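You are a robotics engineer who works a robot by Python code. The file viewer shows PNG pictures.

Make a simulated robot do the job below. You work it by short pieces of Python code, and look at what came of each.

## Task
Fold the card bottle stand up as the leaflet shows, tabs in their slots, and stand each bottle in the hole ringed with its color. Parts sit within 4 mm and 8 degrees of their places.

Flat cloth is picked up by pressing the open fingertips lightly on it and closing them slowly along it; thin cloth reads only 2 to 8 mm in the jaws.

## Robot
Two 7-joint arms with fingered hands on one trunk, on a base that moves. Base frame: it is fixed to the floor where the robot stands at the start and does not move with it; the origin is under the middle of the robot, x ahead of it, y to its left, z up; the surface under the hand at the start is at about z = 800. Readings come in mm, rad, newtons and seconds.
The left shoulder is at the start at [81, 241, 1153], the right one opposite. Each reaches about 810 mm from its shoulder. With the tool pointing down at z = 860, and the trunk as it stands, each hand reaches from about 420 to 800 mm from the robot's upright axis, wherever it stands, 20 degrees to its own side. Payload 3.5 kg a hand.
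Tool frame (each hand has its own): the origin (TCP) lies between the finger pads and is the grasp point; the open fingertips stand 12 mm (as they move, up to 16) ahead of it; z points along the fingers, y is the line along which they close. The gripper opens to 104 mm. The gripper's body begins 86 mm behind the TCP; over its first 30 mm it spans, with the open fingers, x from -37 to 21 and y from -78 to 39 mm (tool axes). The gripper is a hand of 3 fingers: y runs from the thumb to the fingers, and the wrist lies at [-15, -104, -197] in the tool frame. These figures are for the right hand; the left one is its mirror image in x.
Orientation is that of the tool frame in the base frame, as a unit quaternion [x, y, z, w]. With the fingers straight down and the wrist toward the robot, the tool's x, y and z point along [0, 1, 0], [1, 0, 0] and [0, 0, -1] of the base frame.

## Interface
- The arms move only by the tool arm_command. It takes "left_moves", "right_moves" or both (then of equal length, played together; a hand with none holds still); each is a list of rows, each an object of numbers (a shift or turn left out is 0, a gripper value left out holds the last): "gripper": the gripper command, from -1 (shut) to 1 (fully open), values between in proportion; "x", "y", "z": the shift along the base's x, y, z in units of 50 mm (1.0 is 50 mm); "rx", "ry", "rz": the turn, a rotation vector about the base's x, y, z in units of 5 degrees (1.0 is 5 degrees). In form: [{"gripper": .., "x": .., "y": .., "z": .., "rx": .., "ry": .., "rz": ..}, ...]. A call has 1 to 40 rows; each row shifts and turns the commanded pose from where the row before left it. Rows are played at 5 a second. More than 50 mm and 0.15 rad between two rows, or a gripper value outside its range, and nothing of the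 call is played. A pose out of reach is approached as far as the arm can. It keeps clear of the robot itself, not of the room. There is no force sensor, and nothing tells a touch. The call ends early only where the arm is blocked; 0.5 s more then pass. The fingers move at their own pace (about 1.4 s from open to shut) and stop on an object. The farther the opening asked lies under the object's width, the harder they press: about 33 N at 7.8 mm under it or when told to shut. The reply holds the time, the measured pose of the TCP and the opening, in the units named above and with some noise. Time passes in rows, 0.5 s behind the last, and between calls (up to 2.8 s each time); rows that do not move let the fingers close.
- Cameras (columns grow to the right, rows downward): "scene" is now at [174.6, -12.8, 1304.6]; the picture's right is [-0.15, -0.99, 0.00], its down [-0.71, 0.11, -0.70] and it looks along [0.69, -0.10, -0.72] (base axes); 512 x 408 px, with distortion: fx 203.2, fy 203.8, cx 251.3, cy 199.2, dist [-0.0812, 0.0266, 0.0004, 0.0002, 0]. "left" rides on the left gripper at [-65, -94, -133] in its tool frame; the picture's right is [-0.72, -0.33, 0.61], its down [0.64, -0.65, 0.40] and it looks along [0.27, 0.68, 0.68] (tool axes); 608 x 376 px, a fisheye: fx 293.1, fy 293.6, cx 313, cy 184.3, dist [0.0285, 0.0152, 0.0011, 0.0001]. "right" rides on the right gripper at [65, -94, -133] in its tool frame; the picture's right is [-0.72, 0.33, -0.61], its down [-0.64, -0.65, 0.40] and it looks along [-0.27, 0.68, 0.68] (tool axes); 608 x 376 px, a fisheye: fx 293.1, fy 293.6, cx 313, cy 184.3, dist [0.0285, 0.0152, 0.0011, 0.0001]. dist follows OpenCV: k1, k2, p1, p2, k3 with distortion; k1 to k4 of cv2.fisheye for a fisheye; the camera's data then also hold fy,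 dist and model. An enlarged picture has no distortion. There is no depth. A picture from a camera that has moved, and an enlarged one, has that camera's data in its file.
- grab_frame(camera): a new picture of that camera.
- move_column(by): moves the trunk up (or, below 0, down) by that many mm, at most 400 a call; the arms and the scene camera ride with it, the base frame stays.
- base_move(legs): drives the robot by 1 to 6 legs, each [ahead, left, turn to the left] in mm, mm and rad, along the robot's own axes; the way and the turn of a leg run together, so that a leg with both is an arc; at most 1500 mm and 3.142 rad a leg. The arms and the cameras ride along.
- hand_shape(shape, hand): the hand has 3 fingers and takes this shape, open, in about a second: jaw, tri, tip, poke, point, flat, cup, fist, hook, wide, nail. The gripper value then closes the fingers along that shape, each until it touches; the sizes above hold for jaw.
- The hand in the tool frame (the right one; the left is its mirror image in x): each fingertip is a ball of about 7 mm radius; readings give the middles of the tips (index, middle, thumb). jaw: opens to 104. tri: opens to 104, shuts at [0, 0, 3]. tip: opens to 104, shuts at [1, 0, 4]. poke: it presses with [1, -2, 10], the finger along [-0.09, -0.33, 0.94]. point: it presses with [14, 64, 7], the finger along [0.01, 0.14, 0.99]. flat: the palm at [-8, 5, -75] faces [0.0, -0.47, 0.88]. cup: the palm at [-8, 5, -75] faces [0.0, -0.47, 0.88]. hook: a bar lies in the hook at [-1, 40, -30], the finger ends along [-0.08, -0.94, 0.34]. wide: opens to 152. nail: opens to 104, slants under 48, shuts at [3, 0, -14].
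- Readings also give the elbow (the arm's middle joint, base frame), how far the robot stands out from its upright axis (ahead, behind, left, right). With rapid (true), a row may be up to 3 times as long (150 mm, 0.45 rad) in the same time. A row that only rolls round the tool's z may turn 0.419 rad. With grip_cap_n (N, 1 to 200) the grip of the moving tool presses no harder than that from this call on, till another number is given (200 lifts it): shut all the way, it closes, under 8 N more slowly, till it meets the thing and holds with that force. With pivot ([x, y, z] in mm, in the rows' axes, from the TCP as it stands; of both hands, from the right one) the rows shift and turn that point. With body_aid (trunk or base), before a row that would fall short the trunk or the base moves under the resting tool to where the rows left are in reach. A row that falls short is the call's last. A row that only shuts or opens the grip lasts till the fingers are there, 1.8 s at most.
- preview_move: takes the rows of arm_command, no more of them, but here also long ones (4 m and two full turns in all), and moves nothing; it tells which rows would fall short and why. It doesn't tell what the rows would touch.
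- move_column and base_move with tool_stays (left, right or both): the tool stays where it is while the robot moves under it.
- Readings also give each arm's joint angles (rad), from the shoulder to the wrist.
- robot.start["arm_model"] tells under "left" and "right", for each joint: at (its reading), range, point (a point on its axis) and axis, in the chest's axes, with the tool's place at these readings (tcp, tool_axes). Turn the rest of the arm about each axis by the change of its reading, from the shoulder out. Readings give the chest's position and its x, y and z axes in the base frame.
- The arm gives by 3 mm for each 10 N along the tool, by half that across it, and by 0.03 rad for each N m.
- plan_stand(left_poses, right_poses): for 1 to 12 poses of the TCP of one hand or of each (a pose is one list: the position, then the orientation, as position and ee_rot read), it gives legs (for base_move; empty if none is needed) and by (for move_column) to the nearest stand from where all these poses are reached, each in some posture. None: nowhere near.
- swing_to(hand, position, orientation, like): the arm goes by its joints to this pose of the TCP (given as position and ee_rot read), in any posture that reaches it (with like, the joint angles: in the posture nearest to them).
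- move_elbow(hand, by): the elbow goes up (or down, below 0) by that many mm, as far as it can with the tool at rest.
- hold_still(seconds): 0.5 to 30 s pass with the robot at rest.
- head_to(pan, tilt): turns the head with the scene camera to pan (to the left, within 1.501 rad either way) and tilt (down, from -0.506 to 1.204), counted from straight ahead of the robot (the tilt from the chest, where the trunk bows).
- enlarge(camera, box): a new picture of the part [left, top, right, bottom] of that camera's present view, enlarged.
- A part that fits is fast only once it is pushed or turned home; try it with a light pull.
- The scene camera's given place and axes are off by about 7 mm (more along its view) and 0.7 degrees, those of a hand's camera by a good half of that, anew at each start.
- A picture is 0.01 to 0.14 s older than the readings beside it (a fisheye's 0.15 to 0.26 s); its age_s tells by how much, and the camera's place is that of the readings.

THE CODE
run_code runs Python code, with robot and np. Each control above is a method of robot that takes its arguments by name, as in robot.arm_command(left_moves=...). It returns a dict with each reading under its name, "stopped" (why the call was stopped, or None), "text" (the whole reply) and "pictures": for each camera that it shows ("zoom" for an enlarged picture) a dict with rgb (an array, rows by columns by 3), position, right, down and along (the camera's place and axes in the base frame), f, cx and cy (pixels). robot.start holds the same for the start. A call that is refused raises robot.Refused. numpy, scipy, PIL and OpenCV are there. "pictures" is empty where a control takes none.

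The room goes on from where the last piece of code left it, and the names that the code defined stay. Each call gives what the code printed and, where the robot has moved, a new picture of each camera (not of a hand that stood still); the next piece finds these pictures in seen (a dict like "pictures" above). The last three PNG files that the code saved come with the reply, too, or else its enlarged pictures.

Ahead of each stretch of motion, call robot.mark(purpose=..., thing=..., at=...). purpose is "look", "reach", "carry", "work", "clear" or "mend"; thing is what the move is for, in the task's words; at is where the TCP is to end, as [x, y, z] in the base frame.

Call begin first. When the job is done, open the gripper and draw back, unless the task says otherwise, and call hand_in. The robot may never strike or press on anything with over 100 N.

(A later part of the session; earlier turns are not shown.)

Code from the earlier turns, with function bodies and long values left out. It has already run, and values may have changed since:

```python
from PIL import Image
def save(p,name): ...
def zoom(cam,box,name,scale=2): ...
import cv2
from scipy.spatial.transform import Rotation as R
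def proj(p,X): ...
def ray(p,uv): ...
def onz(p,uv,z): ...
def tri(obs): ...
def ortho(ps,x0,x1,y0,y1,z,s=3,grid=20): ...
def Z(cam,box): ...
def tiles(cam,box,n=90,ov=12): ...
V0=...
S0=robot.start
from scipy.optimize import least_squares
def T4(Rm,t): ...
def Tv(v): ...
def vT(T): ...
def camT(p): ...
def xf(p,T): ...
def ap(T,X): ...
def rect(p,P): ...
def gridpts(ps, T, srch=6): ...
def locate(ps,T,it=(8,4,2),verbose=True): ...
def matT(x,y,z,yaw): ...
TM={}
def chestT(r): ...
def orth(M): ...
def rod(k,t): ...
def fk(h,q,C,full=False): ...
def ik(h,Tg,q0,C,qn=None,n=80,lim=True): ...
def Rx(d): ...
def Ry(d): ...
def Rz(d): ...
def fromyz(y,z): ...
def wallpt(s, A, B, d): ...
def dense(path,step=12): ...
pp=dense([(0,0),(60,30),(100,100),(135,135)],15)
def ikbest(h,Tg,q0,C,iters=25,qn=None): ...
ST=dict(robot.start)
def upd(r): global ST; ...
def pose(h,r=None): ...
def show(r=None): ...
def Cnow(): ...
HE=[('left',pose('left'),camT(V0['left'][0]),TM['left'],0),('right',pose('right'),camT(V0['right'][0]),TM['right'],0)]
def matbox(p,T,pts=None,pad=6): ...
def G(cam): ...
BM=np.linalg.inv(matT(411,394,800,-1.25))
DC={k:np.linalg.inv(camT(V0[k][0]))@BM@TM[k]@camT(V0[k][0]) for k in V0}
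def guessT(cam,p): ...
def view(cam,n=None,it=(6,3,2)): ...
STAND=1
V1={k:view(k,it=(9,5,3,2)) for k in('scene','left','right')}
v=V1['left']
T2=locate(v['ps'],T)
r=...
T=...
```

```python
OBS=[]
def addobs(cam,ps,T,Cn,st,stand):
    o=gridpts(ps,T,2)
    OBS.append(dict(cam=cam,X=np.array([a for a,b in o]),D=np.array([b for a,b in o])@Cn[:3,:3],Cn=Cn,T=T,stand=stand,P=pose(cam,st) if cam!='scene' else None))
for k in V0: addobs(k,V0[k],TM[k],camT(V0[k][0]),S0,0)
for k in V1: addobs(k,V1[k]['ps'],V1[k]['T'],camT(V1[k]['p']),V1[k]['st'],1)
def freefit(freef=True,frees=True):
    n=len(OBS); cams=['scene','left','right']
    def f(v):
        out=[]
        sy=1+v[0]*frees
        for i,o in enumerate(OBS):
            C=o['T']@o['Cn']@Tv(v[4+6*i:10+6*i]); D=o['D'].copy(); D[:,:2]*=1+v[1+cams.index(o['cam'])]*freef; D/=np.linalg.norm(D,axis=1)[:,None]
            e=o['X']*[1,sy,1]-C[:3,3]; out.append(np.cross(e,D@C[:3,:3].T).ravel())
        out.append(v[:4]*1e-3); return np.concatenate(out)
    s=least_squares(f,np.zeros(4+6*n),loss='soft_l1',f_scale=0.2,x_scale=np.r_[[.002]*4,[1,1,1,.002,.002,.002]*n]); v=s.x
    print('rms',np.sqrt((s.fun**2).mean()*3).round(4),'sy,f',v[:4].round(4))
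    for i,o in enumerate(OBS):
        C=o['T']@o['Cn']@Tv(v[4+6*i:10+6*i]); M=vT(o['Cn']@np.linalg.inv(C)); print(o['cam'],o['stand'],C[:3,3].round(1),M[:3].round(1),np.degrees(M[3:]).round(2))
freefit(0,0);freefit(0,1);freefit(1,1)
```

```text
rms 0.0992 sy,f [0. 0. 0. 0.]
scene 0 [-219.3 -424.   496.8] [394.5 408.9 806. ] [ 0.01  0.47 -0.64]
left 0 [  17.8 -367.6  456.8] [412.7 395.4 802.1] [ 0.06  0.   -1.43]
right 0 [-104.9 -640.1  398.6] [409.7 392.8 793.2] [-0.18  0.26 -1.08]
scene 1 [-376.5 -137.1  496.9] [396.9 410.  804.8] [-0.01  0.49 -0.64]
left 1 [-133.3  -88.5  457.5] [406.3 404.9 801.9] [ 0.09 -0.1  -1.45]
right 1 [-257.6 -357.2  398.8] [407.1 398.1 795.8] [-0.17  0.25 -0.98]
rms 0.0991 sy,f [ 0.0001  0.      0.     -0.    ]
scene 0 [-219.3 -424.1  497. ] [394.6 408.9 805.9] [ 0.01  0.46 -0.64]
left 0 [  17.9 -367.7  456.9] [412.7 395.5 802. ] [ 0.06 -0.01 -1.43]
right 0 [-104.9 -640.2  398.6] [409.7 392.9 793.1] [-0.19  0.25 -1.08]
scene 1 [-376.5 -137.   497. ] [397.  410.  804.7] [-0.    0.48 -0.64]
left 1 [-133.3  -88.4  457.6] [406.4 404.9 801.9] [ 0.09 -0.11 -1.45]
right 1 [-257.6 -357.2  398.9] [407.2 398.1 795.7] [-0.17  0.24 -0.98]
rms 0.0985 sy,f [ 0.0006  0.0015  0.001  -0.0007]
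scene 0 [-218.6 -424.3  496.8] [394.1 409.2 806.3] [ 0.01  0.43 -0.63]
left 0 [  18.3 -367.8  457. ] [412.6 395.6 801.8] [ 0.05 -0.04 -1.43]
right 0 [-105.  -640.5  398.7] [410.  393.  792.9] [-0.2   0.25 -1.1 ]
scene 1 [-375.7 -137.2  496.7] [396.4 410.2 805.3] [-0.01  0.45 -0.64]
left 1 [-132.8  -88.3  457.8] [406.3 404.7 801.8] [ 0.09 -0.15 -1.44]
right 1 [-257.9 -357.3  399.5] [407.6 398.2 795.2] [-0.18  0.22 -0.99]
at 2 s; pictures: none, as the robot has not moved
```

```python
OBS=OBS[:4]
KM=T4(Rz(-1.04),[111.9,-107.0,0])   # card in mat
def pinchT(s,A,B,d=38,v=-73,phi=12,roll=0,off=0):
    # card frame; s=-1: right wall/right hand, s=+1: left wall/left hand; thumb on the inner (top) face
    Rm=Rx(s*(A+B+roll))@fromyz([0,0,-1],[1,0,0])@Ry(s*phi)
    n=Rx(s*(A+B))@np.array([0,0,1.])
    return T4(Rm,wallpt(s,A,B,d)+[v,0,0]+off*n)
print(pinchT(-1,135,135).round(2));print(pinchT(1,135,135).round(2))
KB=BM@T4(np.eye(3),[-63,0,0])@KM
C=Cnow()
for phi in(0,12,22):
    q=np.array([0.12,0.3,-0.6,2.1,2.6,1.2,0.5]);Q=[];E=0
    for A,B in pp:
        q,e=ikbest('right',KB@pinchT(-1,A,B,phi=phi,roll=max(0,20-(A+B)*0.6)),q,C,8);Q.append(q);E=max(E,e)
    print(phi,E);print(np.array(Q)[::2].round(2))
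```

```text
[[  0.21   0.     0.98 -73.  ]
 [  0.     1.    -0.   -11.89]
 [ -0.98   0.     0.21  25.41]
 [  0.     0.     0.     1.  ]]
[[ -0.21   0.     0.98 -73.  ]
 [  0.    -1.     0.    11.89]
 [  0.98   0.     0.21  25.41]
 [  0.     0.     0.     1.  ]]
0 2.165791102015646e-11
[[ 0.12  0.17 -0.48  1.96  2.55  1.16  0.46]
 [ 0.17  0.1  -0.53  2.02  2.4   1.33  0.26]
 [ 0.26  0.03 -0.69  1.9   2.03  1.48  0.  ]
 [ 0.33 -0.04 -0.8   1.69  1.68  1.52 -0.25]
 [ 0.37 -0.04 -0.88  1.5   1.42  1.49 -0.46]
 [ 0.42  0.02 -0.97  1.38  1.25  1.45 -0.7 ]
 [ 0.45  0.11 -1.05  1.34  1.13  1.32 -0.98]
 [ 0.48  0.23 -1.11  1.4   1.1   1.12 -1.31]
 [ 0.5   0.34 -1.16  1.51  1.18  0.84 -1.74]
 [ 0.31  0.3  -0.85  1.66  1.22  0.31 -2.3 ]]
12 1.5951576675650504e-09
[[ 0.1   0.25 -0.4   2.04  2.84  1.11  0.2 ]
 [ 0.16  0.15 -0.44  2.12  2.67  1.34  0.  ]
 [ 0.25  0.01 -0.61  2.03  2.22  1.51 -0.29]
 [ 0.34 -0.08 -0.77  1.8   1.82  1.57 -0.53]
 [ 0.39 -0.09 -0.87  1.56  1.55  1.57 -0.71]
 [ 0.43 -0.08 -0.96  1.36  1.33  1.55 -0.9 ]
 [ 0.46 -0.02 -1.02  1.23  1.16  1.46 -1.13]
 [ 0.48  0.08 -1.1   1.22  1.05  1.3  -1.41]
 [ 0.51  0.22 -1.18  1.31  1.06  1.07 -1.76]
 [ 0.42  0.3  -1.04  1.47  0.99  0.65 -2.13]]
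22 0.19755826135307186
[[ 0.05 -0.4   0.16  2.08  2.86  1.08 -0.86]
 [ 0.08 -0.2  -0.11  2.17  2.82  1.26 -0.63]
 [ 0.26 -0.04 -0.51  2.1   2.36  1.56 -0.55]
 [ 0.36 -0.13 -0.73  1.85  1.92  1.64 -0.75]
 [ 0.42 -0.16 -0.85  1.57  1.62  1.66 -0.89]
 [ 0.46 -0.17 -0.92  1.3   1.37  1.64 -1.04]
 [ 0.49 -0.14 -1.    1.09  1.17  1.59 -1.22]
 [ 0.51 -0.05 -1.08  1.01  1.03  1.48 -1.45]
 [ 0.52  0.09 -1.15  1.07  0.93  1.25 -1.74]
 [ 0.48  0.24 -1.12  1.27  0.86  0.89 -2.07]]
at 2 s; pictures: none, as the robot has not moved
```

```python
from scipy.spatial.transform import Slerp
CMD={h:pose(h) for h in('left','right')}
def interp(Ta,Tb,t):
    rv=R.from_matrix(Tb[:3,:3]@Ta[:3,:3].T).as_rotvec()
    return T4(R.from_rotvec(rv*t).as_matrix()@Ta[:3,:3],Ta[:3,3]+(Tb[:3,3]-Ta[:3,3])*t)
def dist(Ta,Tb): return np.linalg.norm(Tb[:3,3]-Ta[:3,3]),R.from_matrix(Tb[:3,:3]@Ta[:3,:3].T).magnitude()
def seg(Ts,v=35,w=0.11,n=None,ease=True,smooth=0):
    # resample a polyline of poses, eased at both ends; returns poses after each row
    c=np.r_[0,np.cumsum([max(dist(a,b)[0]/v,dist(a,b)[1]/w,1e-6) for a,b in zip(Ts[:-1],Ts[1:])])]
    if n is None: n=max(1,int(np.ceil(c[-1]))+(2 if ease and c[-1]>1.5 else 0))
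    wt=np.ones(n)
    if ease and n>=4: wt[0]=0.45;wt[-1]=0.3;wt[-2]=0.7; wt[1]=0.85
    s=np.cumsum(wt)/wt.sum()*c[-1]; out=[]
    for x in s:
        i=min(np.searchsorted(c,x-1e-9)-1,len(Ts)-2); i=max(i,0); out.append(interp(Ts[i],Ts[i+1],(x-c[i])/(c[i+1]-c[i])))
    return out
def spline(Ts,k=3):
    # corner cutting
    for _ in range(k):
        o=[Ts[0]]
        for i,(a,b) in enumerate(zip(Ts[:-1],Ts[1:])):
            if i>0: o.append(interp(a,b,.25))
            if i<len(Ts)-2: o.append(interp(a,b,.75))
        o.append(Ts[-1]); Ts=o
    return Ts
def mkrows(T0,Ts,g=None):
    rows=[]
    for i,T in enumerate(Ts):
        d=(T[:3,3]-T0[:3,3])/50; rv=np.degrees(R.from_matrix(T[:3,:3]@T0[:3,:3].T).as_rotvec())/5
        row=dict(zip(('x','y','z','rx','ry','rz'),map(float,np.r_[d,rv])))
        gi=g[i] if isinstance(g,(list,np.ndarray)) else g
        if gi is not None: row['gripper']=float(gi)
        rows.append(row);T0=T
    return rows
def gv(mm): return float(np.clip(mm/52-1,-1,1))
def go(L=None,Rr=None,gl=None,gr=None,preview=False,**kw):
    a={}
    if L is not None: a['left_moves']=mkrows(CMD['left'],L,gl)
    if Rr is not None: a['right_moves']=mkrows(CMD['right'],Rr,gr)
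    if preview: r=robot.preview_move(**a); print(r['text']); return r
    r=upd(robot.arm_command(**a,**kw))
    if L is not None: CMD['left']=L[-1]
    if Rr is not None: CMD['right']=Rr[-1]
    if r['stopped']: print('STOPPED',r['text'])
    for h,x in(('left',L),('right',Rr)):
        if x is not None:
            P=pose(h); print(h,'err',(P[:3,3]-CMD[h][:3,3]).round(1),np.degrees(R.from_matrix(P[:3,:3]@CMD[h][:3,:3].T).as_rotvec()).round(1),'open',ST[h+'_opening'],'q',ST[h+'_joint angles'])
    return r
def sh(T,x=0,y=0,z=0): T=T.copy();T[:3,3]+=[x,y,z];return T
DOWN=fromyz([1,0,0],[0,0,-1])
PRE=KB@pinchT(-1,0,0,phi=5,roll=22,v=-73-50); PRE[2,3]+=4
qg,e=ikbest('right',PRE,np.array([0.12,0.2,-0.45,2.0,2.6,1.15,0.4]),C,10); print(PRE.round(2),qg.round(2),e)
q0=np.array(ST['right_joint angles'])
for t in np.linspace(0,1,11):
    T,P,A=fk('right',q0+(qg-q0)*t,C,True); print(round(t,1),T[:3,3].round(0),'wrist',P[5].round(0),'elbow',P[3].round(0))
KB0=BM@KM
HOLD=KB0@T4(Rx(-20)@DOWN,[10,45,2.8]); HOLD[:3,3]-=HOLD[:3,:3]@np.array([-1,-2,3.])-[0,0,7]
print(HOLD.round(2))
go(L=seg([CMD['left'],sh(HOLD,z=45)]),preview=True)
```

```text
[[ 5.0000e-02 -1.0000e-02  1.0000e+00  3.2668e+02]
 [-9.3000e-01 -3.7000e-01  4.0000e-02  9.1430e+01]
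 [ 3.7000e-01 -9.3000e-01 -3.0000e-02  8.0540e+02]
 [ 0.0000e+00  0.0000e+00  0.0000e+00  1.0000e+00]] [-0.02  0.26 -0.52  2.14  2.57  1.19  0.41] 7.579122514774402e-16
0.0 [ 241.  -18. 1062.] wrist [ 136.  -34. 1259.] elbow [  53. -213. 1061.]
0.1 [ 244.   70. 1044.] wrist [ 161.  -28. 1228.] elbow [  57. -200. 1033.]
0.2 [ 231.  149. 1054.] wrist [ 182.  -20. 1192.] elbow [  56. -185. 1004.]
0.3 [ 221.  203. 1087.] wrist [ 197.   -9. 1154.] elbow [  50. -168.  976.]
0.4 [ 227.  227. 1131.] wrist [ 206.    5. 1114.] elbow [  39. -150.  950.]
0.5 [ 256.  220. 1164.] wrist [ 208.   21. 1073.] elbow [  24. -130.  926.]
0.6 [ 304.  190. 1165.] wrist [ 204.   40. 1032.] elbow [   5. -109.  904.]
0.7 [ 353.  150. 1123.] wrist [193.  61. 994.] elbow [-18. -88. 886.]
0.8 [ 384.  114. 1038.] wrist [177.  85. 959.] elbow [-43. -65. 872.]
0.9 [379.  93. 924.] wrist [156. 110. 929.] elbow [-71. -41. 863.]
1.0 [327.  91. 805.] wrist [131. 136. 903.] elbow [-99. -17. 858.]
[[ 4.0000e-02  1.0000e+00 -1.0000e-02  5.3441e+02]
 [ 9.4000e-01 -4.0000e-02 -3.4000e-01  3.3103e+02]
 [-3.4000e-01  0.0000e+00 -9.4000e-01  8.1228e+02]
 [ 0.0000e+00  0.0000e+00  0.0000e+00  1.0000e+00]]
every row is in reach
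left fingertips at the last pose, as now bent (base frame): [[593.0, 321.0, 856.0], [595.0, 337.0, 849.0], [476.0, 332.0, 855.0]]
at 2 s; pictures: scene
```

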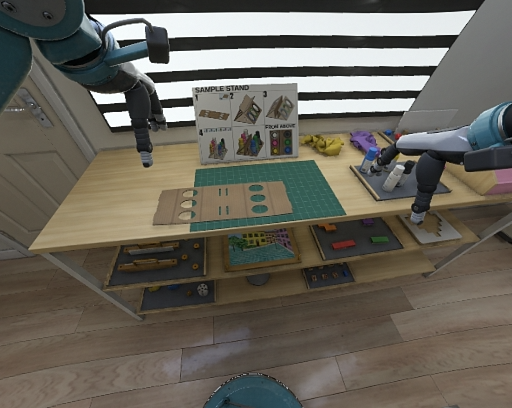

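```python
robot.mark(purpose='reach',thing='card bottle stand (base panel)',at=HOLD[:3,3].round().tolist())
upd(robot.hand_shape(shape='poke',hand='left'))
go(L=seg([CMD['left'],sh(HOLD,z=45)],v=42))
robot.mark(purpose='reach',thing='card bottle stand (right wall)',at=PRE[:3,3].round().tolist())
r=upd(robot.swing_to(hand='right',position=PRE[:3,3].tolist(),orientation=R.from_matrix(PRE[:3,:3]).as_quat().tolist(),like=qg.tolist())); CMD['right']=PRE.copy()
print(r['text'])
```

```text
left err [-1.  -0.7 -1.7] [ 0.1  0.1 -0.1] open 0.2 q [1.288, 0.244, -1.112, 1.073, 0.833, -0.937, 0.836]
time: 10.3
left_position: [533.6, 330.6, 855.9]
left_ee_rot: [0.711, 0.682, -0.126, 0.119]
left_opening: 0.2
left_shape: poke
left_fingertips: [[-1.0, -1.0, 2.4], [8.8, -4.5, -45.9], [-5.6, -2.7, -41.3]]
left_joint angles: [1.29, 0.246, -1.112, 1.075, 0.833, -0.939, 0.838]
left_elbow: [201.2, 581.0, 1033.4]
right_position: [326.3, 90.3, 804.9]
right_ee_rot: [0.604, -0.391, 0.568, -0.4]
right_opening: 103.6
right_shape: jaw
right_fingertips: [[6.1, 57.8, 3.1], [-11.2, 59.0, 4.0], [-0.2, -59.3, 1.9]]
right_joint angles: [-0.031, 0.241, -0.501, 2.135, 2.56, 1.18, 0.386]
right_elbow: [-101.7, -12.7, 859.9]
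trunk travel left (down, up): [-250.0, 504.0]
robot x, y, heading: [-150.6, 287.7, 0.006]
stands out: [728.0, 240.0, 366.0, 365.0]
chest position: [-89.2, 287.9, 1155.7]
chest axes: [[0.9853, 0.005, -0.171], [-0.0051, 1.0, 0.0], [0.171, 0.0009, 0.9853]]
head pan, tilt: [-0.15, 0.801]
at 10 s; pictures: scene, right, left
```

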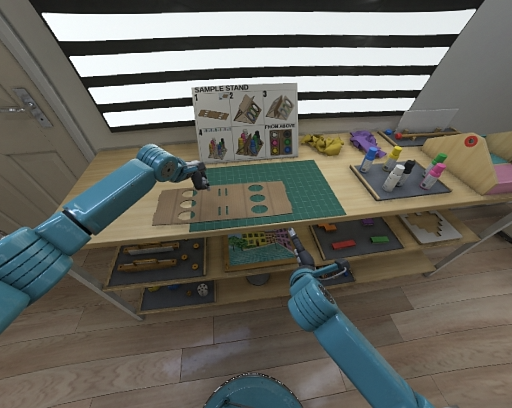

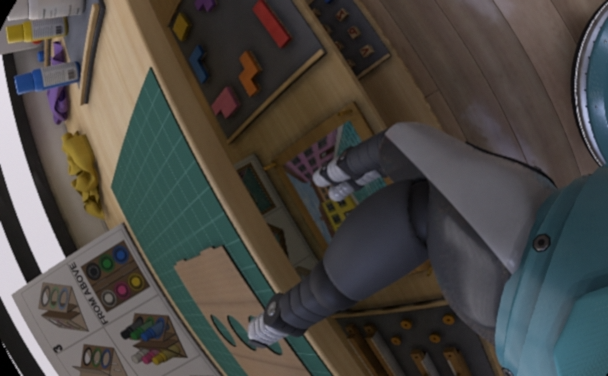

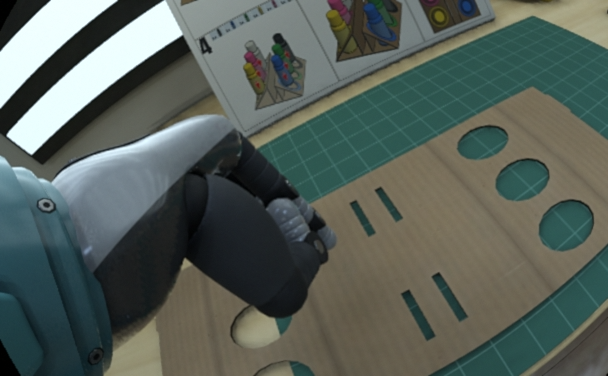

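```python
def locate_robust(ps,T):
    best=None
    for dx,dy in[(0,0),(8,0),(-8,0),(0,8),(0,-8)]:
        T1=T4(np.eye(3),[dx,dy,0])@T; n=len(gridpts(ps,T1,6))
        if best is None or n>best[0]: best=(n,T1)
        if n>40: break
    return locate(ps,best[1],(6,4,2))
def view(cam,n=None,add=True):
    p=G(cam); T=guessT(cam,p); box=matbox(p,T)
    ps=tiles(cam,box,n=n or (100 if cam=='scene' else 200)) if box else []
    T2=locate_robust(ps,T) if ps else None
    if T2 is not None and add: addobs(cam,ps,T2,camT(p),dict(ST),STAND)
    return dict(p=p,ps=ps,T=T2 if T2 is not None else T,ok=T2 is not None,st=dict(ST))
V2={k:view(k) for k in('scene','left','right')}
def handeye(verbose=True):
    global BM,DC,SC
    cams=['scene','left','right']; n=len(OBS)
    def un(v): return T4(Rz(v[3]),v[:3]),{c:Tv(v[5+6*i:11+6*i]) for i,c in enumerate(cams)}
    def f(v):
        B,D=un(v); out=[]
        for o in OBS:
            Cm=o['T']@o['Cn']; Cm=Cm.copy(); Cm[:3,3]*=1+v[4]
            E=np.linalg.inv(o['Cn']@D[o['cam']])@B@Cm; e=vT(E); w=(1 if o['stand']==STAND else 0.6)*min(1,np.sqrt(len(o['X'])/60))
            out+=list(w*e[:3]/0.8)+list(w*e[3:]/0.002)
        for i,c in enumerate(cams):
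            k=1 if c=='scene' else 0.55; out+=list(v[5+6*i:8+6*i]/(6*k))+list(v[8+6*i:11+6*i]/(0.009*k))
        out.append(v[4]/0.002)
        return np.array(out)
    s=least_squares(f,np.r_[411,394,800,-1.25,np.zeros(19)],loss='soft_l1',f_scale=2.); v=s.x; BM,DC=un(v); SC=v[4]
    sd=np.sqrt(np.diag(np.linalg.inv(s.jac.T@s.jac)))
    print('mat',v[:5].round(3),'+-',sd[:4].round(2))
    if verbose:
        for i,c in enumerate(cams): print(c,v[5+6*i:8+6*i].round(1),np.degrees(v[8+6*i:11+6*i]).round(2))
        for o,e in zip(OBS,s.fun[:6*n].reshape(n,6)): print(o['cam'],o['stand'],len(o['X']),e.round(1))
handeye()
```

```text
n 172 rms 0.076 cam in mat [-375.  -138.8  496.5] mat in nominal [396.9 410.1 804.9] [ 0.    0.48 -0.64]
n 148 rms 0.06 cam in mat [ 29.4 -75.7 201.4] mat in nominal [412.  394.9 800.4] [ 0.05 -0.32 -1.35]
n 130 rms 0.076 cam in mat [-235.4 -340.   123.9] mat in nominal [437.6 398.8 796.8] [ 0.43  1.1  -1.  ]
mat [ 4.20762e+02  3.94255e+02  8.03873e+02 -1.18100e+00  1.00000e-03] +- [2.49 1.27 2.37 0.12]
scene [  9.5 -11.4  16.4] [0.47 0.32 0.43]
left [-4.2 -8.2  4.3] [-0.24  0.04 -0.15]
right [  8.5  -8.4 -15. ] [-0.08 -0.77 -0.06]
scene 0 142 [ 0.2 -0.1 -0.1 -0.   0.1  0. ]
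left 0 183 [ 0.1  0.3  0.3  0.6 -0.5 -0.3]
right 0 212 [-0.4 -0.2 11.1  1.4  4.5  1.7]
scene 1 181 [-0.   0.   0.1  0.1  0.   0.1]
scene 1 173 [ 0.1 -0.1  0.1  0.1  0.1  0.1]
left 1 148 [-0.3 -0.6  0.1 -0.7  0.4 -0. ]
right 1 130 [ 0.7 -0.2 -2.8 -0.9 -3.5 -1. ]
at 10 s; pictures: 092_zoom.png, 093_zoom.png, 094_zoom.png
```

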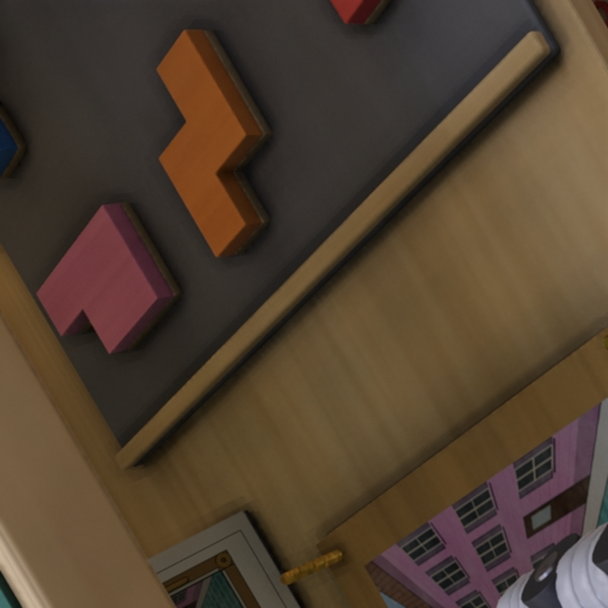

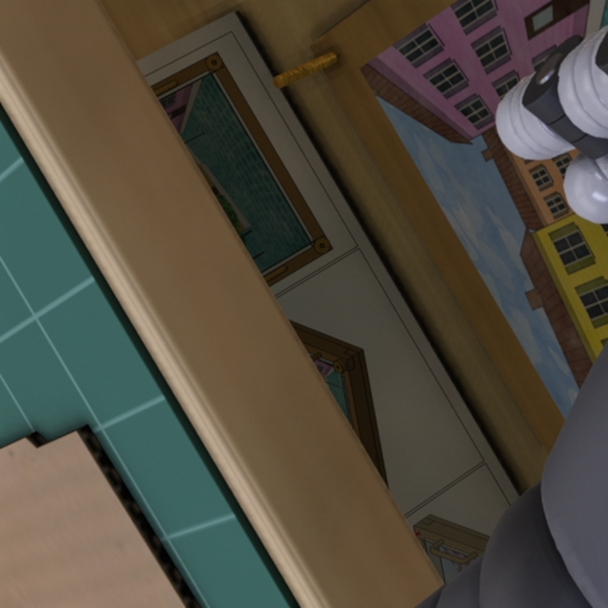

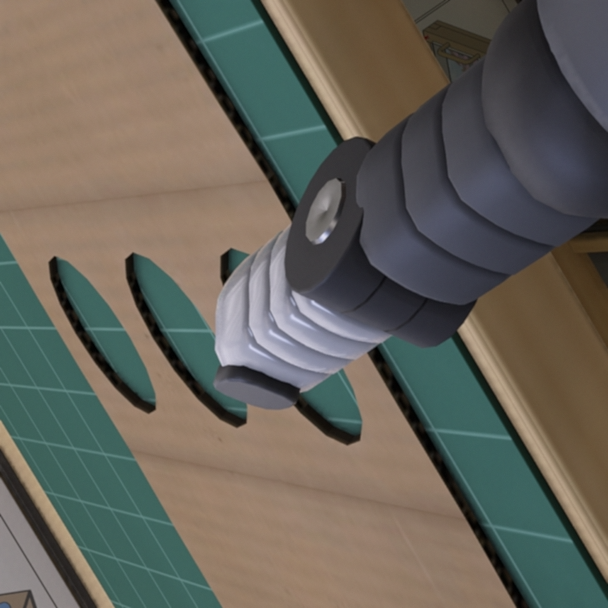

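```python
OBS.pop(); v=V2['right']; v['T']=locate(v['ps'],T4(np.eye(3),[25,0,0])@v['T'],(3,2)); addobs('right',v['ps'],v['T'],camT(v['p']),v['st'],1)
handeye()
Image.fromarray(np.vstack([ortho([xf(p,V2[k]['T']) for p in V2[k]['ps']],-30,220,-350,130,2.8,s=2,grid=25) for k in V2])).save('o.png')
```

```text
n 136 rms 0.076 cam in mat [-210.4 -339.9  123.9] mat in nominal [412.6 399.2 797.3] [ 0.43  1.1  -1.  ]
mat [411.335 396.126 800.468  -1.142   0.   ] +- [1.9  1.17 1.78 0.12]
scene [ 9.2 -2.3 12.4] [0.47 0.3  0.4 ]
left [-1.2  0.4  0.7] [-0.25  0.02 -0.18]
right [ 1.2 -2.5 -4.2] [-0.09 -0.76 -0.09]
scene 0 142 [ 0.1 -0.2 -0.  -0.   0.1  0. ]
left 0 183 [ 0.6  0.4  0.5  0.5 -0.5 -0.3]
right 0 212 [ 0.1 -0.1 -0.2  1.6  4.4  1.7]
scene 1 181 [0.  0.1 0.1 0.1 0.  0.1]
scene 1 173 [ 0.1 -0.   0.1  0.1  0.1  0.1]
left 1 148 [-0.5 -0.2 -0.2 -0.7  0.3 -0.1]
right 1 136 [ 0.  -0.1 -0.1 -1.  -3.5 -1. ]
at 10 s; pictures: o.png
```

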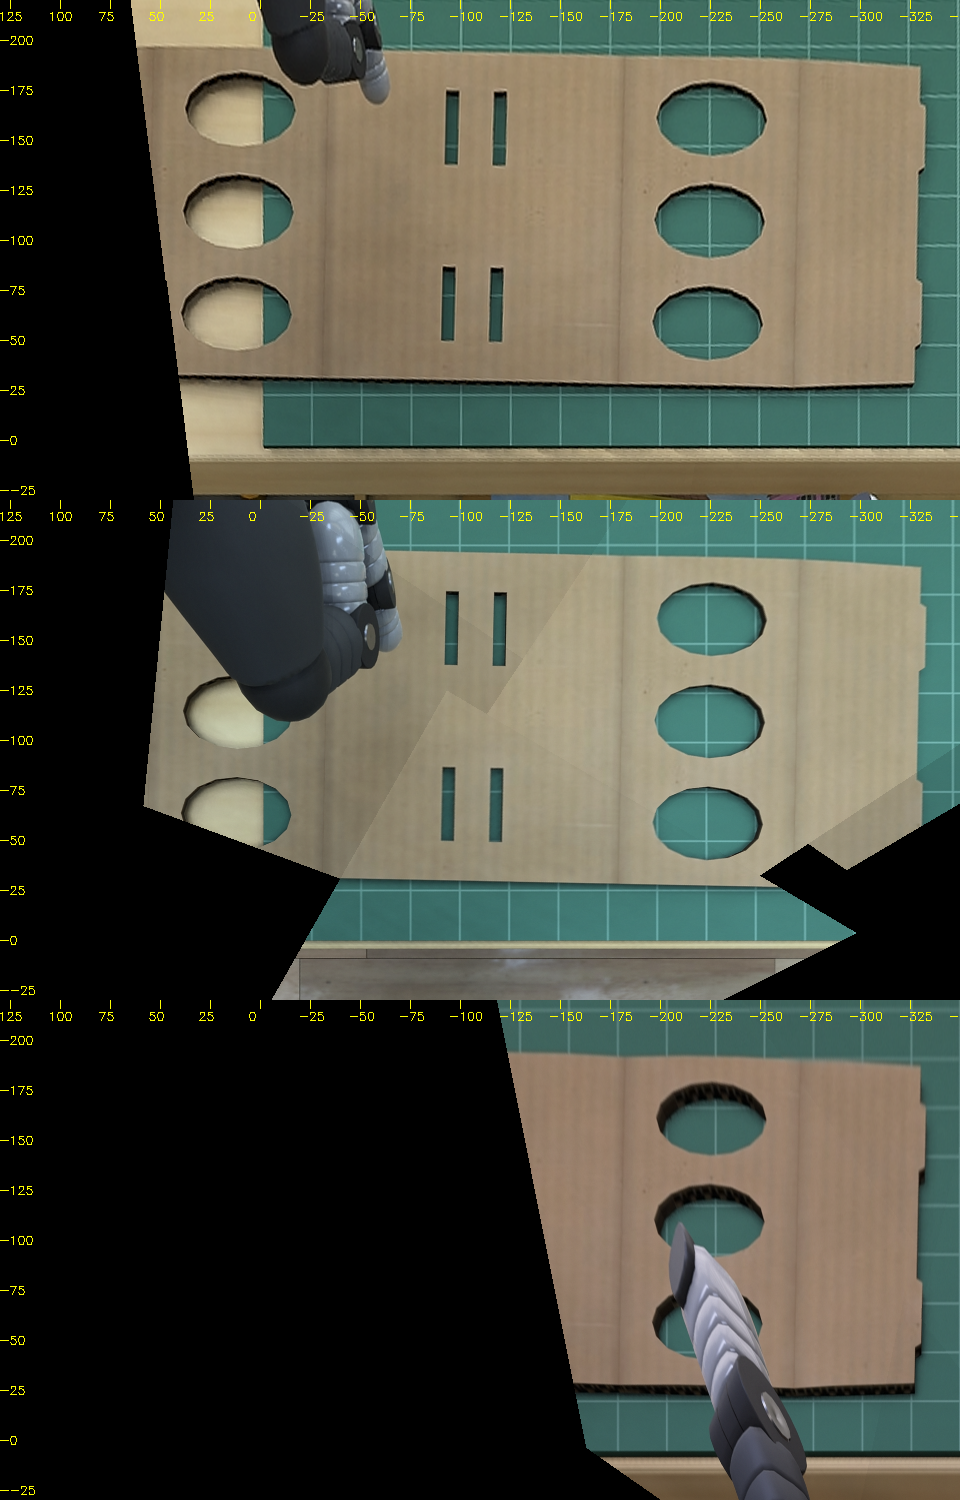

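```python
KB0=BM@KM
HOLD=KB0@T4(Rx(-20)@DOWN,[10,45,2.8]); HOLD[:3,3]-=HOLD[:3,:3]@np.array([-1,-1,2.4])-[0,0,7]
robot.mark(purpose='reach',thing='card bottle stand (base panel)',at=HOLD[:3,3].round().tolist())
H1=sh(HOLD,z=-3.5)
go(L=seg([CMD['left'],sh(HOLD,z=6)],v=20)+[sh(HOLD,z=1),H1]); print(ST['left_fingertips'],ST['left_position'],HOLD[:3,3])
ex=BM[:3,0]
robot.mark(purpose='work',thing='card bottle stand (slide to table edge)',at=(H1[:3,3]-63*ex).round().tolist())
go(L=seg([H1,sh(H1,*(-20*ex))],n=4)); print(ST['left_fingertips'],ST['left_position'])
V=view('scene',add=False)
Image.fromarray(ortho([xf(p,V['T']) for p in V['ps']],-60,320,-510,130,2.8,s=2,grid=25)).save('o.png')
```

```text
left err [ 1.  -2.   6.3] [-0.2 -0.4 -0.1] open 0.2 q [1.23, 0.209, -1.114, 0.972, 0.812, -0.829, 0.791]
[[-3.0, -1.4, 2.1], [8.8, -4.5, -45.9], [-5.6, -2.7, -41.3]] [534.9, 331.2, 815.0] [533.85263598 333.22605751 812.18111176]
left err [ 3.8 -1.2  7.5] [-0.5 -0.8 -0.2] open 0.2 q [1.211, 0.278, -1.148, 1.124, 0.768, -0.86, 0.897]
[[-2.1, 3.4, 4.2], [8.8, -4.5, -45.9], [-5.6, -2.7, -41.3]] [517.7, 332.4, 816.2]
n 176 rms 0.077 cam in mat [-375.5 -139.   496.2] mat in nominal [396.8 410.1 804.8] [-0.    0.48 -0.64]
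at 13 s; pictures: scene, left, o.png
```

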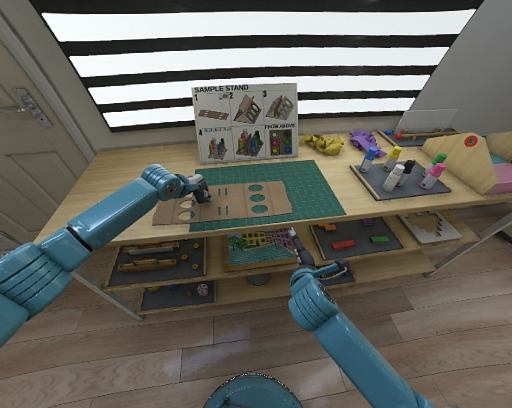

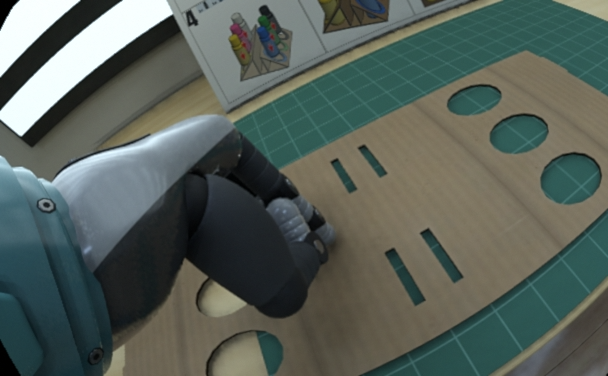

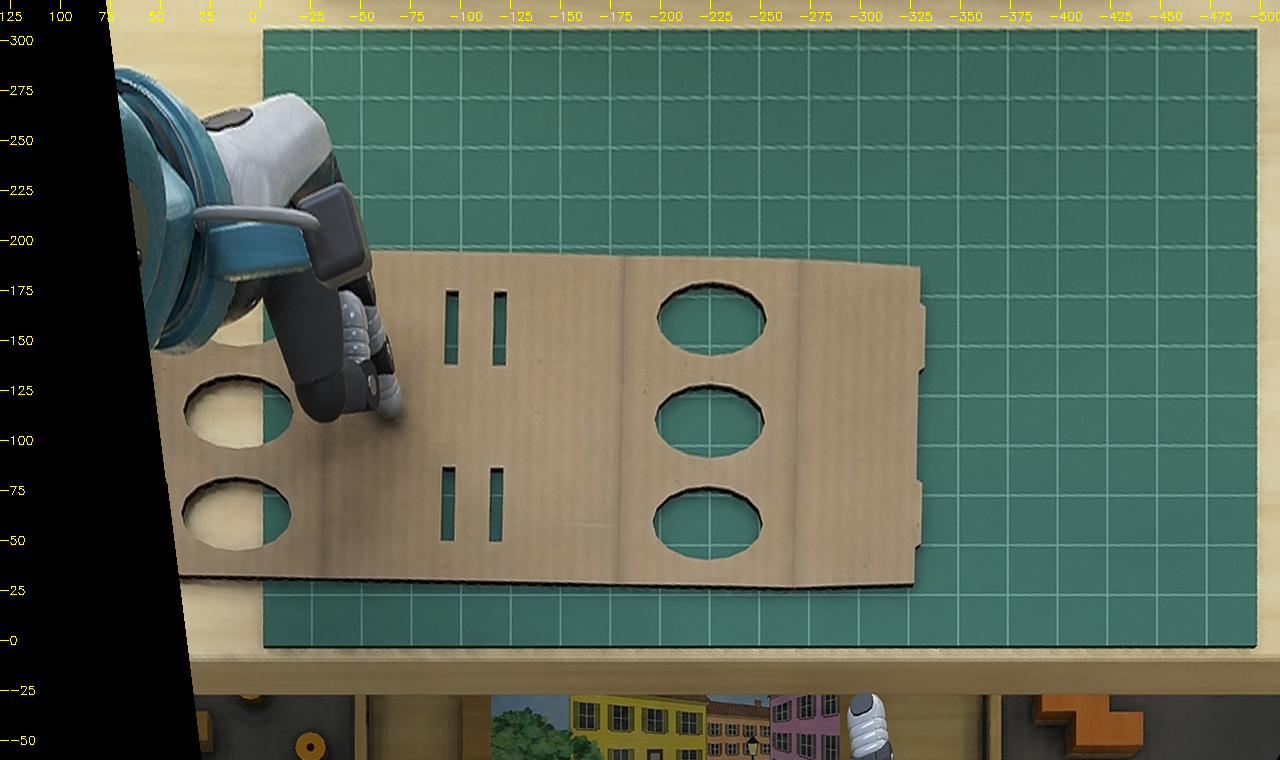

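```python
def truecam(cam,p):
    Cn=camT(G(cam)); return xf(p,Cn@DC[cam]@np.linalg.inv(Cn))
def zat(cam,X,size,T=None,scale=2,marks=None,lines=None,name=None):
    # enlarge around base-frame point X; T: nominal->mat fit (else mount calibration)
    p=G(cam); T=guessT(cam,p) if T is None else T; TB=BM@T
    q=xf(p,TB); uv=proj(q,X); h,w=p['rgb'].shape[:2]; a=size/2; b=a*h/w if cam=='scene' else a
    box=[int(max(0,uv[0]-a)),int(max(0,uv[1]-b)),int(min(w,uv[0]+a)),int(min(h,uv[1]+b))]
    z=xf(Z(cam,box),TB); im=cv2.resize(z['rgb'],None,fx=scale,fy=scale,interpolation=cv2.INTER_CUBIC)
    return z,draw(z,im,scale,marks,lines,name)
def draw(z,im,scale,marks=None,lines=None,name=None):
    im=im.copy()
    for X,rad in marks or []:
        uv=(proj(z,X)+.5)*scale-.5; rr=rad*z['f']/((X-z['position'])@z['along'])*scale
        cv2.circle(im,tuple(np.round(uv).astype(int)),int(round(rr)),(255,0,0),1,cv2.LINE_AA)
    for Ls in lines or []:
        uv=(proj(z,np.array(Ls))+.5)*scale-.5; cv2.polylines(im,[np.round(uv*8).astype(np.int32)],False,(255,255,0),1,cv2.LINE_AA,3)
    if name: Image.fromarray(im).save(name)
    return im
def tips(h): return ap(pose(h),ST[h+'_fingertips'])
tl=tips('left'); tr=tips('right'); print(tl.round(1),tr.round(1))
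z,im=zat('scene',tl[0],30,T=V['T'],marks=[(t,7) for t in tl],name='a.png')
z,im=zat('left',tl[0],70,scale=1,marks=[(t,7) for t in tl],name='b.png')
z,im=zat('right',tr[0]+[-20,0,0],130,scale=2,marks=[(t,7) for t in tr],name='c.png')
```

```text
[[521.  328.8 813. ]
 [513.6 356.9 856.1]
 [514.8 341.7 856.8]] [[328.2  63.  754.5]
 [328.2  78.6 746.9]
 [328.5 112.9 860.7]]
at 13 s; pictures: a.png, b.png, c.png
```

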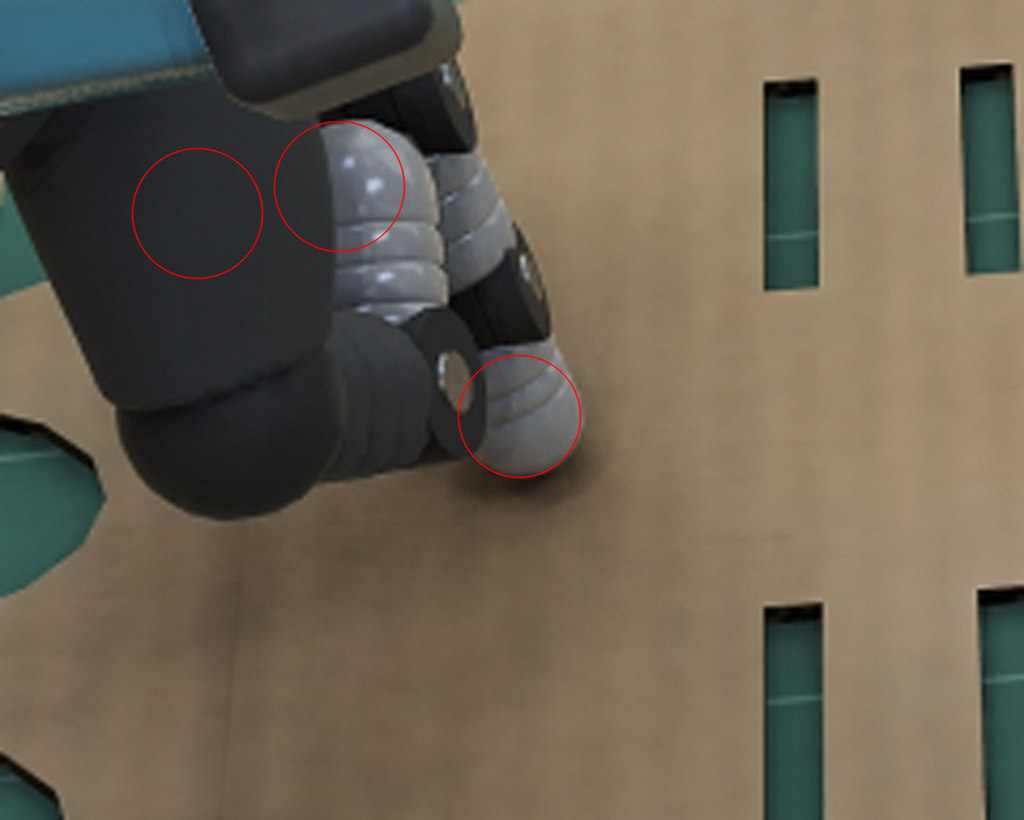

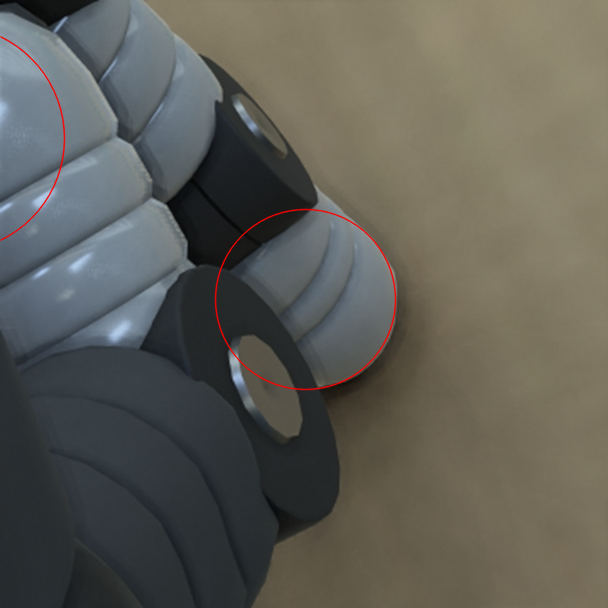

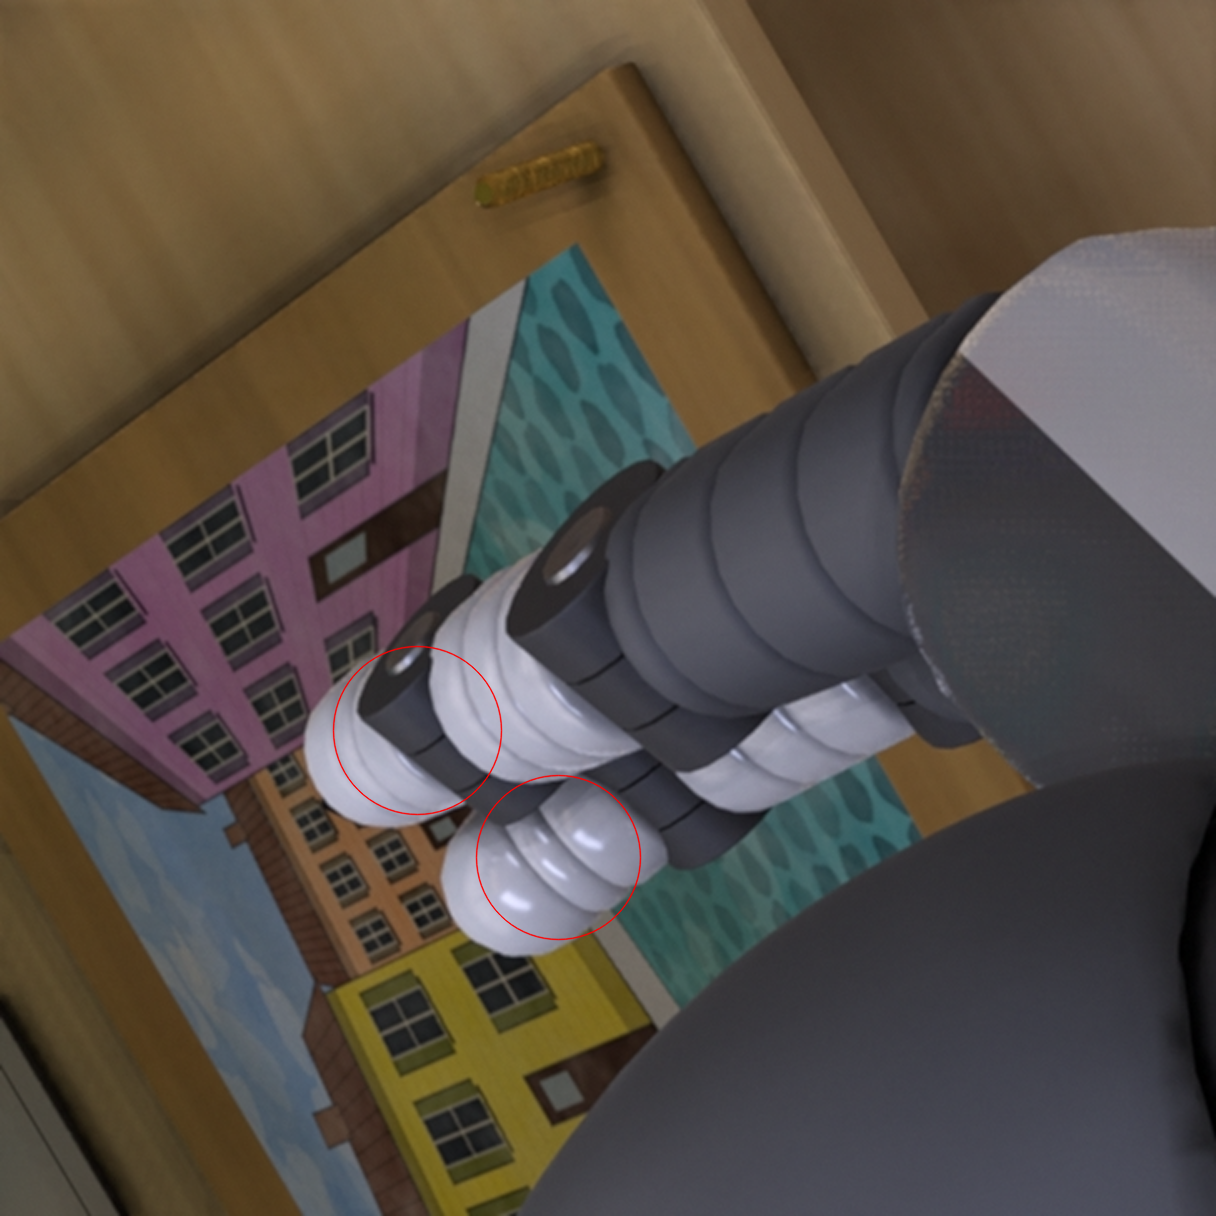

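```python
# fingertip sightings pin the right camera's mount
TIPOBS=[]
def addtip(cam,z,uv,pt,scale):
    p=G(cam); Cn=camT(p); TB=BM@guessT(cam,p)
    d=ray(z,(np.array(uv)+.5)/scale-.5); dc=(TB@Cn)[:3,:3].T@d
    TIPOBS.append((cam,dc,np.array(pt,float)))
addtip('right',z,(381,750),ST['right_fingertips'][0],2); addtip('right',z,(520,877),ST['right_fingertips'][1],2)
NOM={c:np.mean([np.linalg.inv(o['P'])@o['Cn'] for o in OBS if o['cam']==c],0) for c in('left','right')}
for c in NOM: NOM[c][:3,:3]=orth(NOM[c][:3,:3]); NOM[c][:3,3]=[65 if c=='right' else -65,-94.5,-133.2]
def handeye(verbose=True):
    global BM,DC,SC
    cams=['scene','left','right']; n=len(OBS)
    def un(v): return T4(Rz(v[3]),v[:3]),{c:Tv(v[5+6*i:11+6*i]) for i,c in enumerate(cams)}
    def f(v):
        B,D=un(v); out=[]
        for o in OBS:
            Cm=o['T']@o['Cn']; Cm=Cm.copy(); Cm[:3,3]*=1+v[4]
            E=np.linalg.inv(o['Cn']@D[o['cam']])@B@Cm; e=vT(E); w=(1 if o['stand']==STAND else 0.7)*min(1,np.sqrt(len(o['X'])/60))*o.get('w',1)
            out+=list(w*e[:3]/0.8)+list(w*e[3:]/0.002)
        for i,c in enumerate(cams):
            k=1 if c=='scene' else 0.55; out+=list(v[5+6*i:8+6*i]/(6*k))+list(v[8+6*i:11+6*i]/(0.009*k))
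        out.append(v[4]/0.002)
        for c,dc,pt in TIPOBS:
            x=ap(np.linalg.inv(NOM[c]@D[c]),pt); out+=list(np.cross(x,dc)/0.7)
        return np.array(out)
    s=least_squares(f,np.r_[411,394,800,-1.25,np.zeros(19)],loss='soft_l1',f_scale=2.); v=s.x; BM,DC=un(v); SC=v[4]
    sd=np.sqrt(np.diag(np.linalg.inv(s.jac.T@s.jac)))
    print('mat',v[:5].round(3),'+-',sd[:4].round(2))
    if verbose:
        for i,c in enumerate(cams): print(c,v[5+6*i:8+6*i].round(1),np.degrees(v[8+6*i:11+6*i]).round(2))
        for o,e in zip(OBS,s.fun[:6*n].reshape(n,6)): print(o['cam'],o['stand'],len(o['X']),e.round(1))
        print(s.fun[6*n+19:].round(1))
OBS[-1]['w']=0.35
handeye()
KB=BM@KM; C=Cnow()
def scoopR(s,pitch,roll,yaw): return Rz(-s*yaw)@Ry(pitch)@Rx(s*roll)@fromyz([0,0,-1],[1,0,0])
for pitch in(25,35,45):
  for roll,yaw in((0,0),(0,15),(8,0),(8,15),(15,0)):
    Rm=scoopR(-1,pitch,roll,yaw); T=T4(Rm,np.array([-88,-200,9])-Rm@[-11,59,4]); q,e=ikbest('right',KB@T,np.array(ST['right_joint angles']),C,15)
    print(pitch,roll,yaw,round(e,3),q.round(2))
```

```text
mat [ 4.10721e+02  3.95793e+02  8.00616e+02 -1.12800e+00  1.00000e-03] +- [1.99 1.41 1.71 0.12]
scene [ 9.8 -2.1 11.9] [0.47 0.29 0.39]
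left [-0.7  0.5  0.2] [-0.25  0.01 -0.19]
right [ 1.6 -1.9 -4.5] [ 0.09 -0.04  0.11]
scene 0 142 [ 0.1 -0.2  0.  -0.   0.1  0. ]
left 0 183 [ 0.6  0.3  0.4  0.5 -0.5 -0.3]
right 0 212 [-0.  -0.1 -0.3  0.8  0.7  0.7]
scene 1 181 [0.  0.1 0.1 0.1 0.  0.1]
scene 1 173 [ 0.1 -0.   0.1  0.1  0.1  0. ]
left 1 148 [-0.5 -0.2 -0.3 -0.7  0.4 -0. ]
right 1 136 [-0.2 -0.5 -0.1 -0.9 -3.4 -1. ]
[ 0.1  0.  -0.  -0.  -0.2  0. ]
25 0 0 0.0 [ 0.59 -0.35  0.13  1.84  2.79  1.71 -0.18]
25 0 15 0.0 [ 0.63 -0.4   0.29  1.85  2.86  1.73 -0.55]
25 8 0 0.0 [ 0.57 -0.29  0.01  1.82  2.75  1.71 -0.17]
25 8 15 0.0 [ 0.58 -0.36  0.17  1.86  2.82  1.7  -0.56]
25 15 0 0.0 [ 0.56 -0.26 -0.08  1.8   2.7   1.71 -0.18]
35 0 0 0.0 [ 0.75 -0.37  0.22  1.66  2.7   1.83 -0.21]
35 0 15 0.0 [ 0.78 -0.39  0.31  1.67  2.74  1.85 -0.52]
35 8 0 0.0 [ 0.73 -0.33  0.1   1.64  2.68  1.83 -0.23]
35 8 15 0.0 [ 0.73 -0.35  0.18  1.69  2.73  1.83 -0.54]
35 15 0 0.0 [ 0.71 -0.31  0.02  1.63  2.64  1.83 -0.26]
45 0 0 0.0 [ 0.92 -0.37  0.32  1.43  2.62  1.91 -0.22]
45 0 15 0.0 [ 0.93 -0.39  0.37  1.44  2.62  1.91 -0.51]
45 8 0 0.0 [ 0.9  -0.36  0.23  1.42  2.59  1.91 -0.27]
45 8 15 0.0 [ 0.88 -0.37  0.25  1.46  2.62  1.91 -0.55]
45 15 0 0.0 [ 0.87 -0.35  0.14  1.41  2.58  1.9  -0.31]
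at 13 s; pictures: none, as the robot has not moved
```

```python
MID=np.array([-11.2,59,4.]); IDX=np.array([6.1,57.8,3.1])
def bypt(Rm,X,pt): return T4(Rm,np.array(X,float)-Rm@pt)
RS=scoopR(-1,35,12,0)
SC1=KB@bypt(RS,[-99,-194,17],MID)
W1=KB@bypt(scoopR(-1,22,16,0),[-165,-198,35],MID)
path=seg(spline([CMD['right'],W1,SC1]),v=25,w=0.09)
for T in path: print(ap(np.linalg.inv(BM)@T,MID).round(0),end=' ')
Lp=seg([CMD['left'],sh(CMD['left'],x=4.5,z=2.5)],n=len(path))
r=go(L=Lp,Rr=path,preview=True)
```

```text
[ -74. -316.  -46.] [ -70. -314.  -31.] [ -66. -310.  -13.] [ -61. -307.    3.] [ -54. -304.   18.] [ -42. -302.   25.] [ -26. -301.   25.] [  -8. -300.   21.] [   4. -299.   18.] [   9. -299.   17.] every row is in reach
left fingertips at the last pose, as now bent (base frame): [[523.0, 330.0, 807.0], [516.0, 357.0, 852.0], [516.0, 341.0, 851.0]]
right fingertips at the last pose, as now bent (base frame): [[415.0, 80.0, 822.0], [414.0, 96.0, 818.0], [481.0, 107.0, 915.0]]
at 13 s; pictures: scene
```

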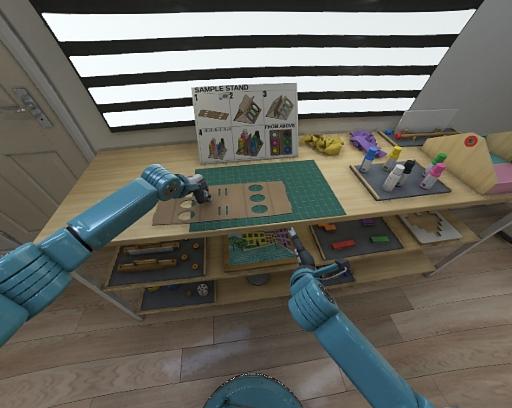

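```python
robot.mark(purpose='reach',thing='card bottle stand (right wall)',at=SC1[:3,3].round().tolist())
go(L=Lp,Rr=path); print(ST['left_fingertips'][0],ST['right_fingertips'])
tr=tips('right'); print(ap(np.linalg.inv(KB),tr).round(1))
V3={k:view(k) for k in('scene','left','right')}
handeye()
z1,im=zat('left',tr[0],80,T=V3['left']['T'],marks=[(t,7) for t in tr],name='a.png')
z2,im=zat('scene',tr[0],36,T=V3['scene']['T'],marks=[(t,7) for t in tr],name='b.png')
z3,im=zat('right',tr[0],90,T=V3['right']['T'],marks=[(t,7) for t in tr],name='c.png')
```

```text
left err [ 1.6 -2.6  2.5] [-0.1 -0.2 -0.3] open 0.2 q [1.216, 0.264, -1.148, 1.094, 0.784, -0.859, 0.876]
right err [-0.1 -1.   1.4] [-0.1  0.1  0.1] open 103.6 q [0.716, -0.154, -0.134, 1.688, 2.866, 1.946, -0.061]
[-2.7, -4.2, 2.7] [[6.1, 57.8, 3.1], [-11.2, 59.0, 4.0], [-0.2, -59.3, 1.9]]
[[ -97.1 -211.8   22.9]
 [ -99.2 -195.2   18.5]
 [ -33.  -181.1  116.2]]
n 78 rms 0.078 cam in mat [-375.6 -138.7  496.3] mat in nominal [396.9 410.2 804.8] [ 0.01  0.5  -0.64]
n 97 rms 0.055 cam in mat [ 14.7 -74.6 158.7] mat in nominal [412.1 395.6 800.9] [ 0.09 -0.31 -1.3 ]
n 139 rms 0.05 cam in mat [ -10.7 -343.1  237. ] mat in nominal [414.  396.4 797.3] [ 0.06 -0.29 -0.92]
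mat [ 4.11269e+02  3.95586e+02  8.00006e+02 -1.13100e+00  1.00000e-03] +- [1.09 0.95 1.43 0.1 ]
scene [ 9.9 -2.  12.7] [0.48 0.29 0.39]
left [-0.3  0.4  0.9] [-0.27  0.04 -0.19]
right [ 1.4 -1.7 -3.7] [0.17 0.06 0.18]
scene 0 142 [ 0.1 -0.3  0.  -0.1  0.   0. ]
left 0 183 [ 0.5  0.2  0.5  0.7 -0.8 -0.3]
right 0 212 [ 0.1 -0.3 -0.3  0.2  0.1  0.3]
scene 1 181 [-0.   0.1  0.1  0.1 -0.   0.1]
scene 1 173 [ 0.1 -0.1  0.1  0.   0.   0. ]
left 1 148 [-0.8 -0.2 -0.1 -0.6  0.  -0. ]
right 1 136 [-0.1 -0.7 -0.1 -1.2 -3.7 -1.2]
scene 1 78 [0.  0.1 0.  0.1 0.1 0. ]
left 1 97 [ 0.3  0.1 -0.2 -0.2  0.5 -0. ]
right 1 139 [ 0.1 -0.  -0.   0.7  0.7  0.4]
[ 0.2  0.2 -0.   0.1 -0.1 -0. ]
Traceback (most recent call last):
  File "code24", line 7, in <module>
    z1,im=zat('left',tr[0],80,T=V3['left']['T'],marks=[(t,7) for t in tr],name='a.png')
          ~~~^^^^^^^^^^^^^^^^^^^^^^^^^^^^^^^^^^^^^^^^^^^^^^^^^^^^^^^^^^^^^^^^^^^^^^^^^^
  File "code21", line 9, in zat
    z=xf(Z(cam,box),TB); im=cv2.resize(z['rgb'],None,fx=scale,fy=scale,interpolation=cv2.INTER_CUBIC)
         ~^^^^^^^^^
  File "code3", line 50, in Z
    def Z(cam,box): return robot.enlarge(camera=cam,box=box)['pictures']['zoom']
                           ~~~~~~~~~~~~~^^^^^^^^^^^^^^^^^^^^
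Refused: 657 is not a number from 0 to 608
at 16 s; pictures: scene, right, 136_zoom.png, 137_zoom.png, 138_zoom.png
```

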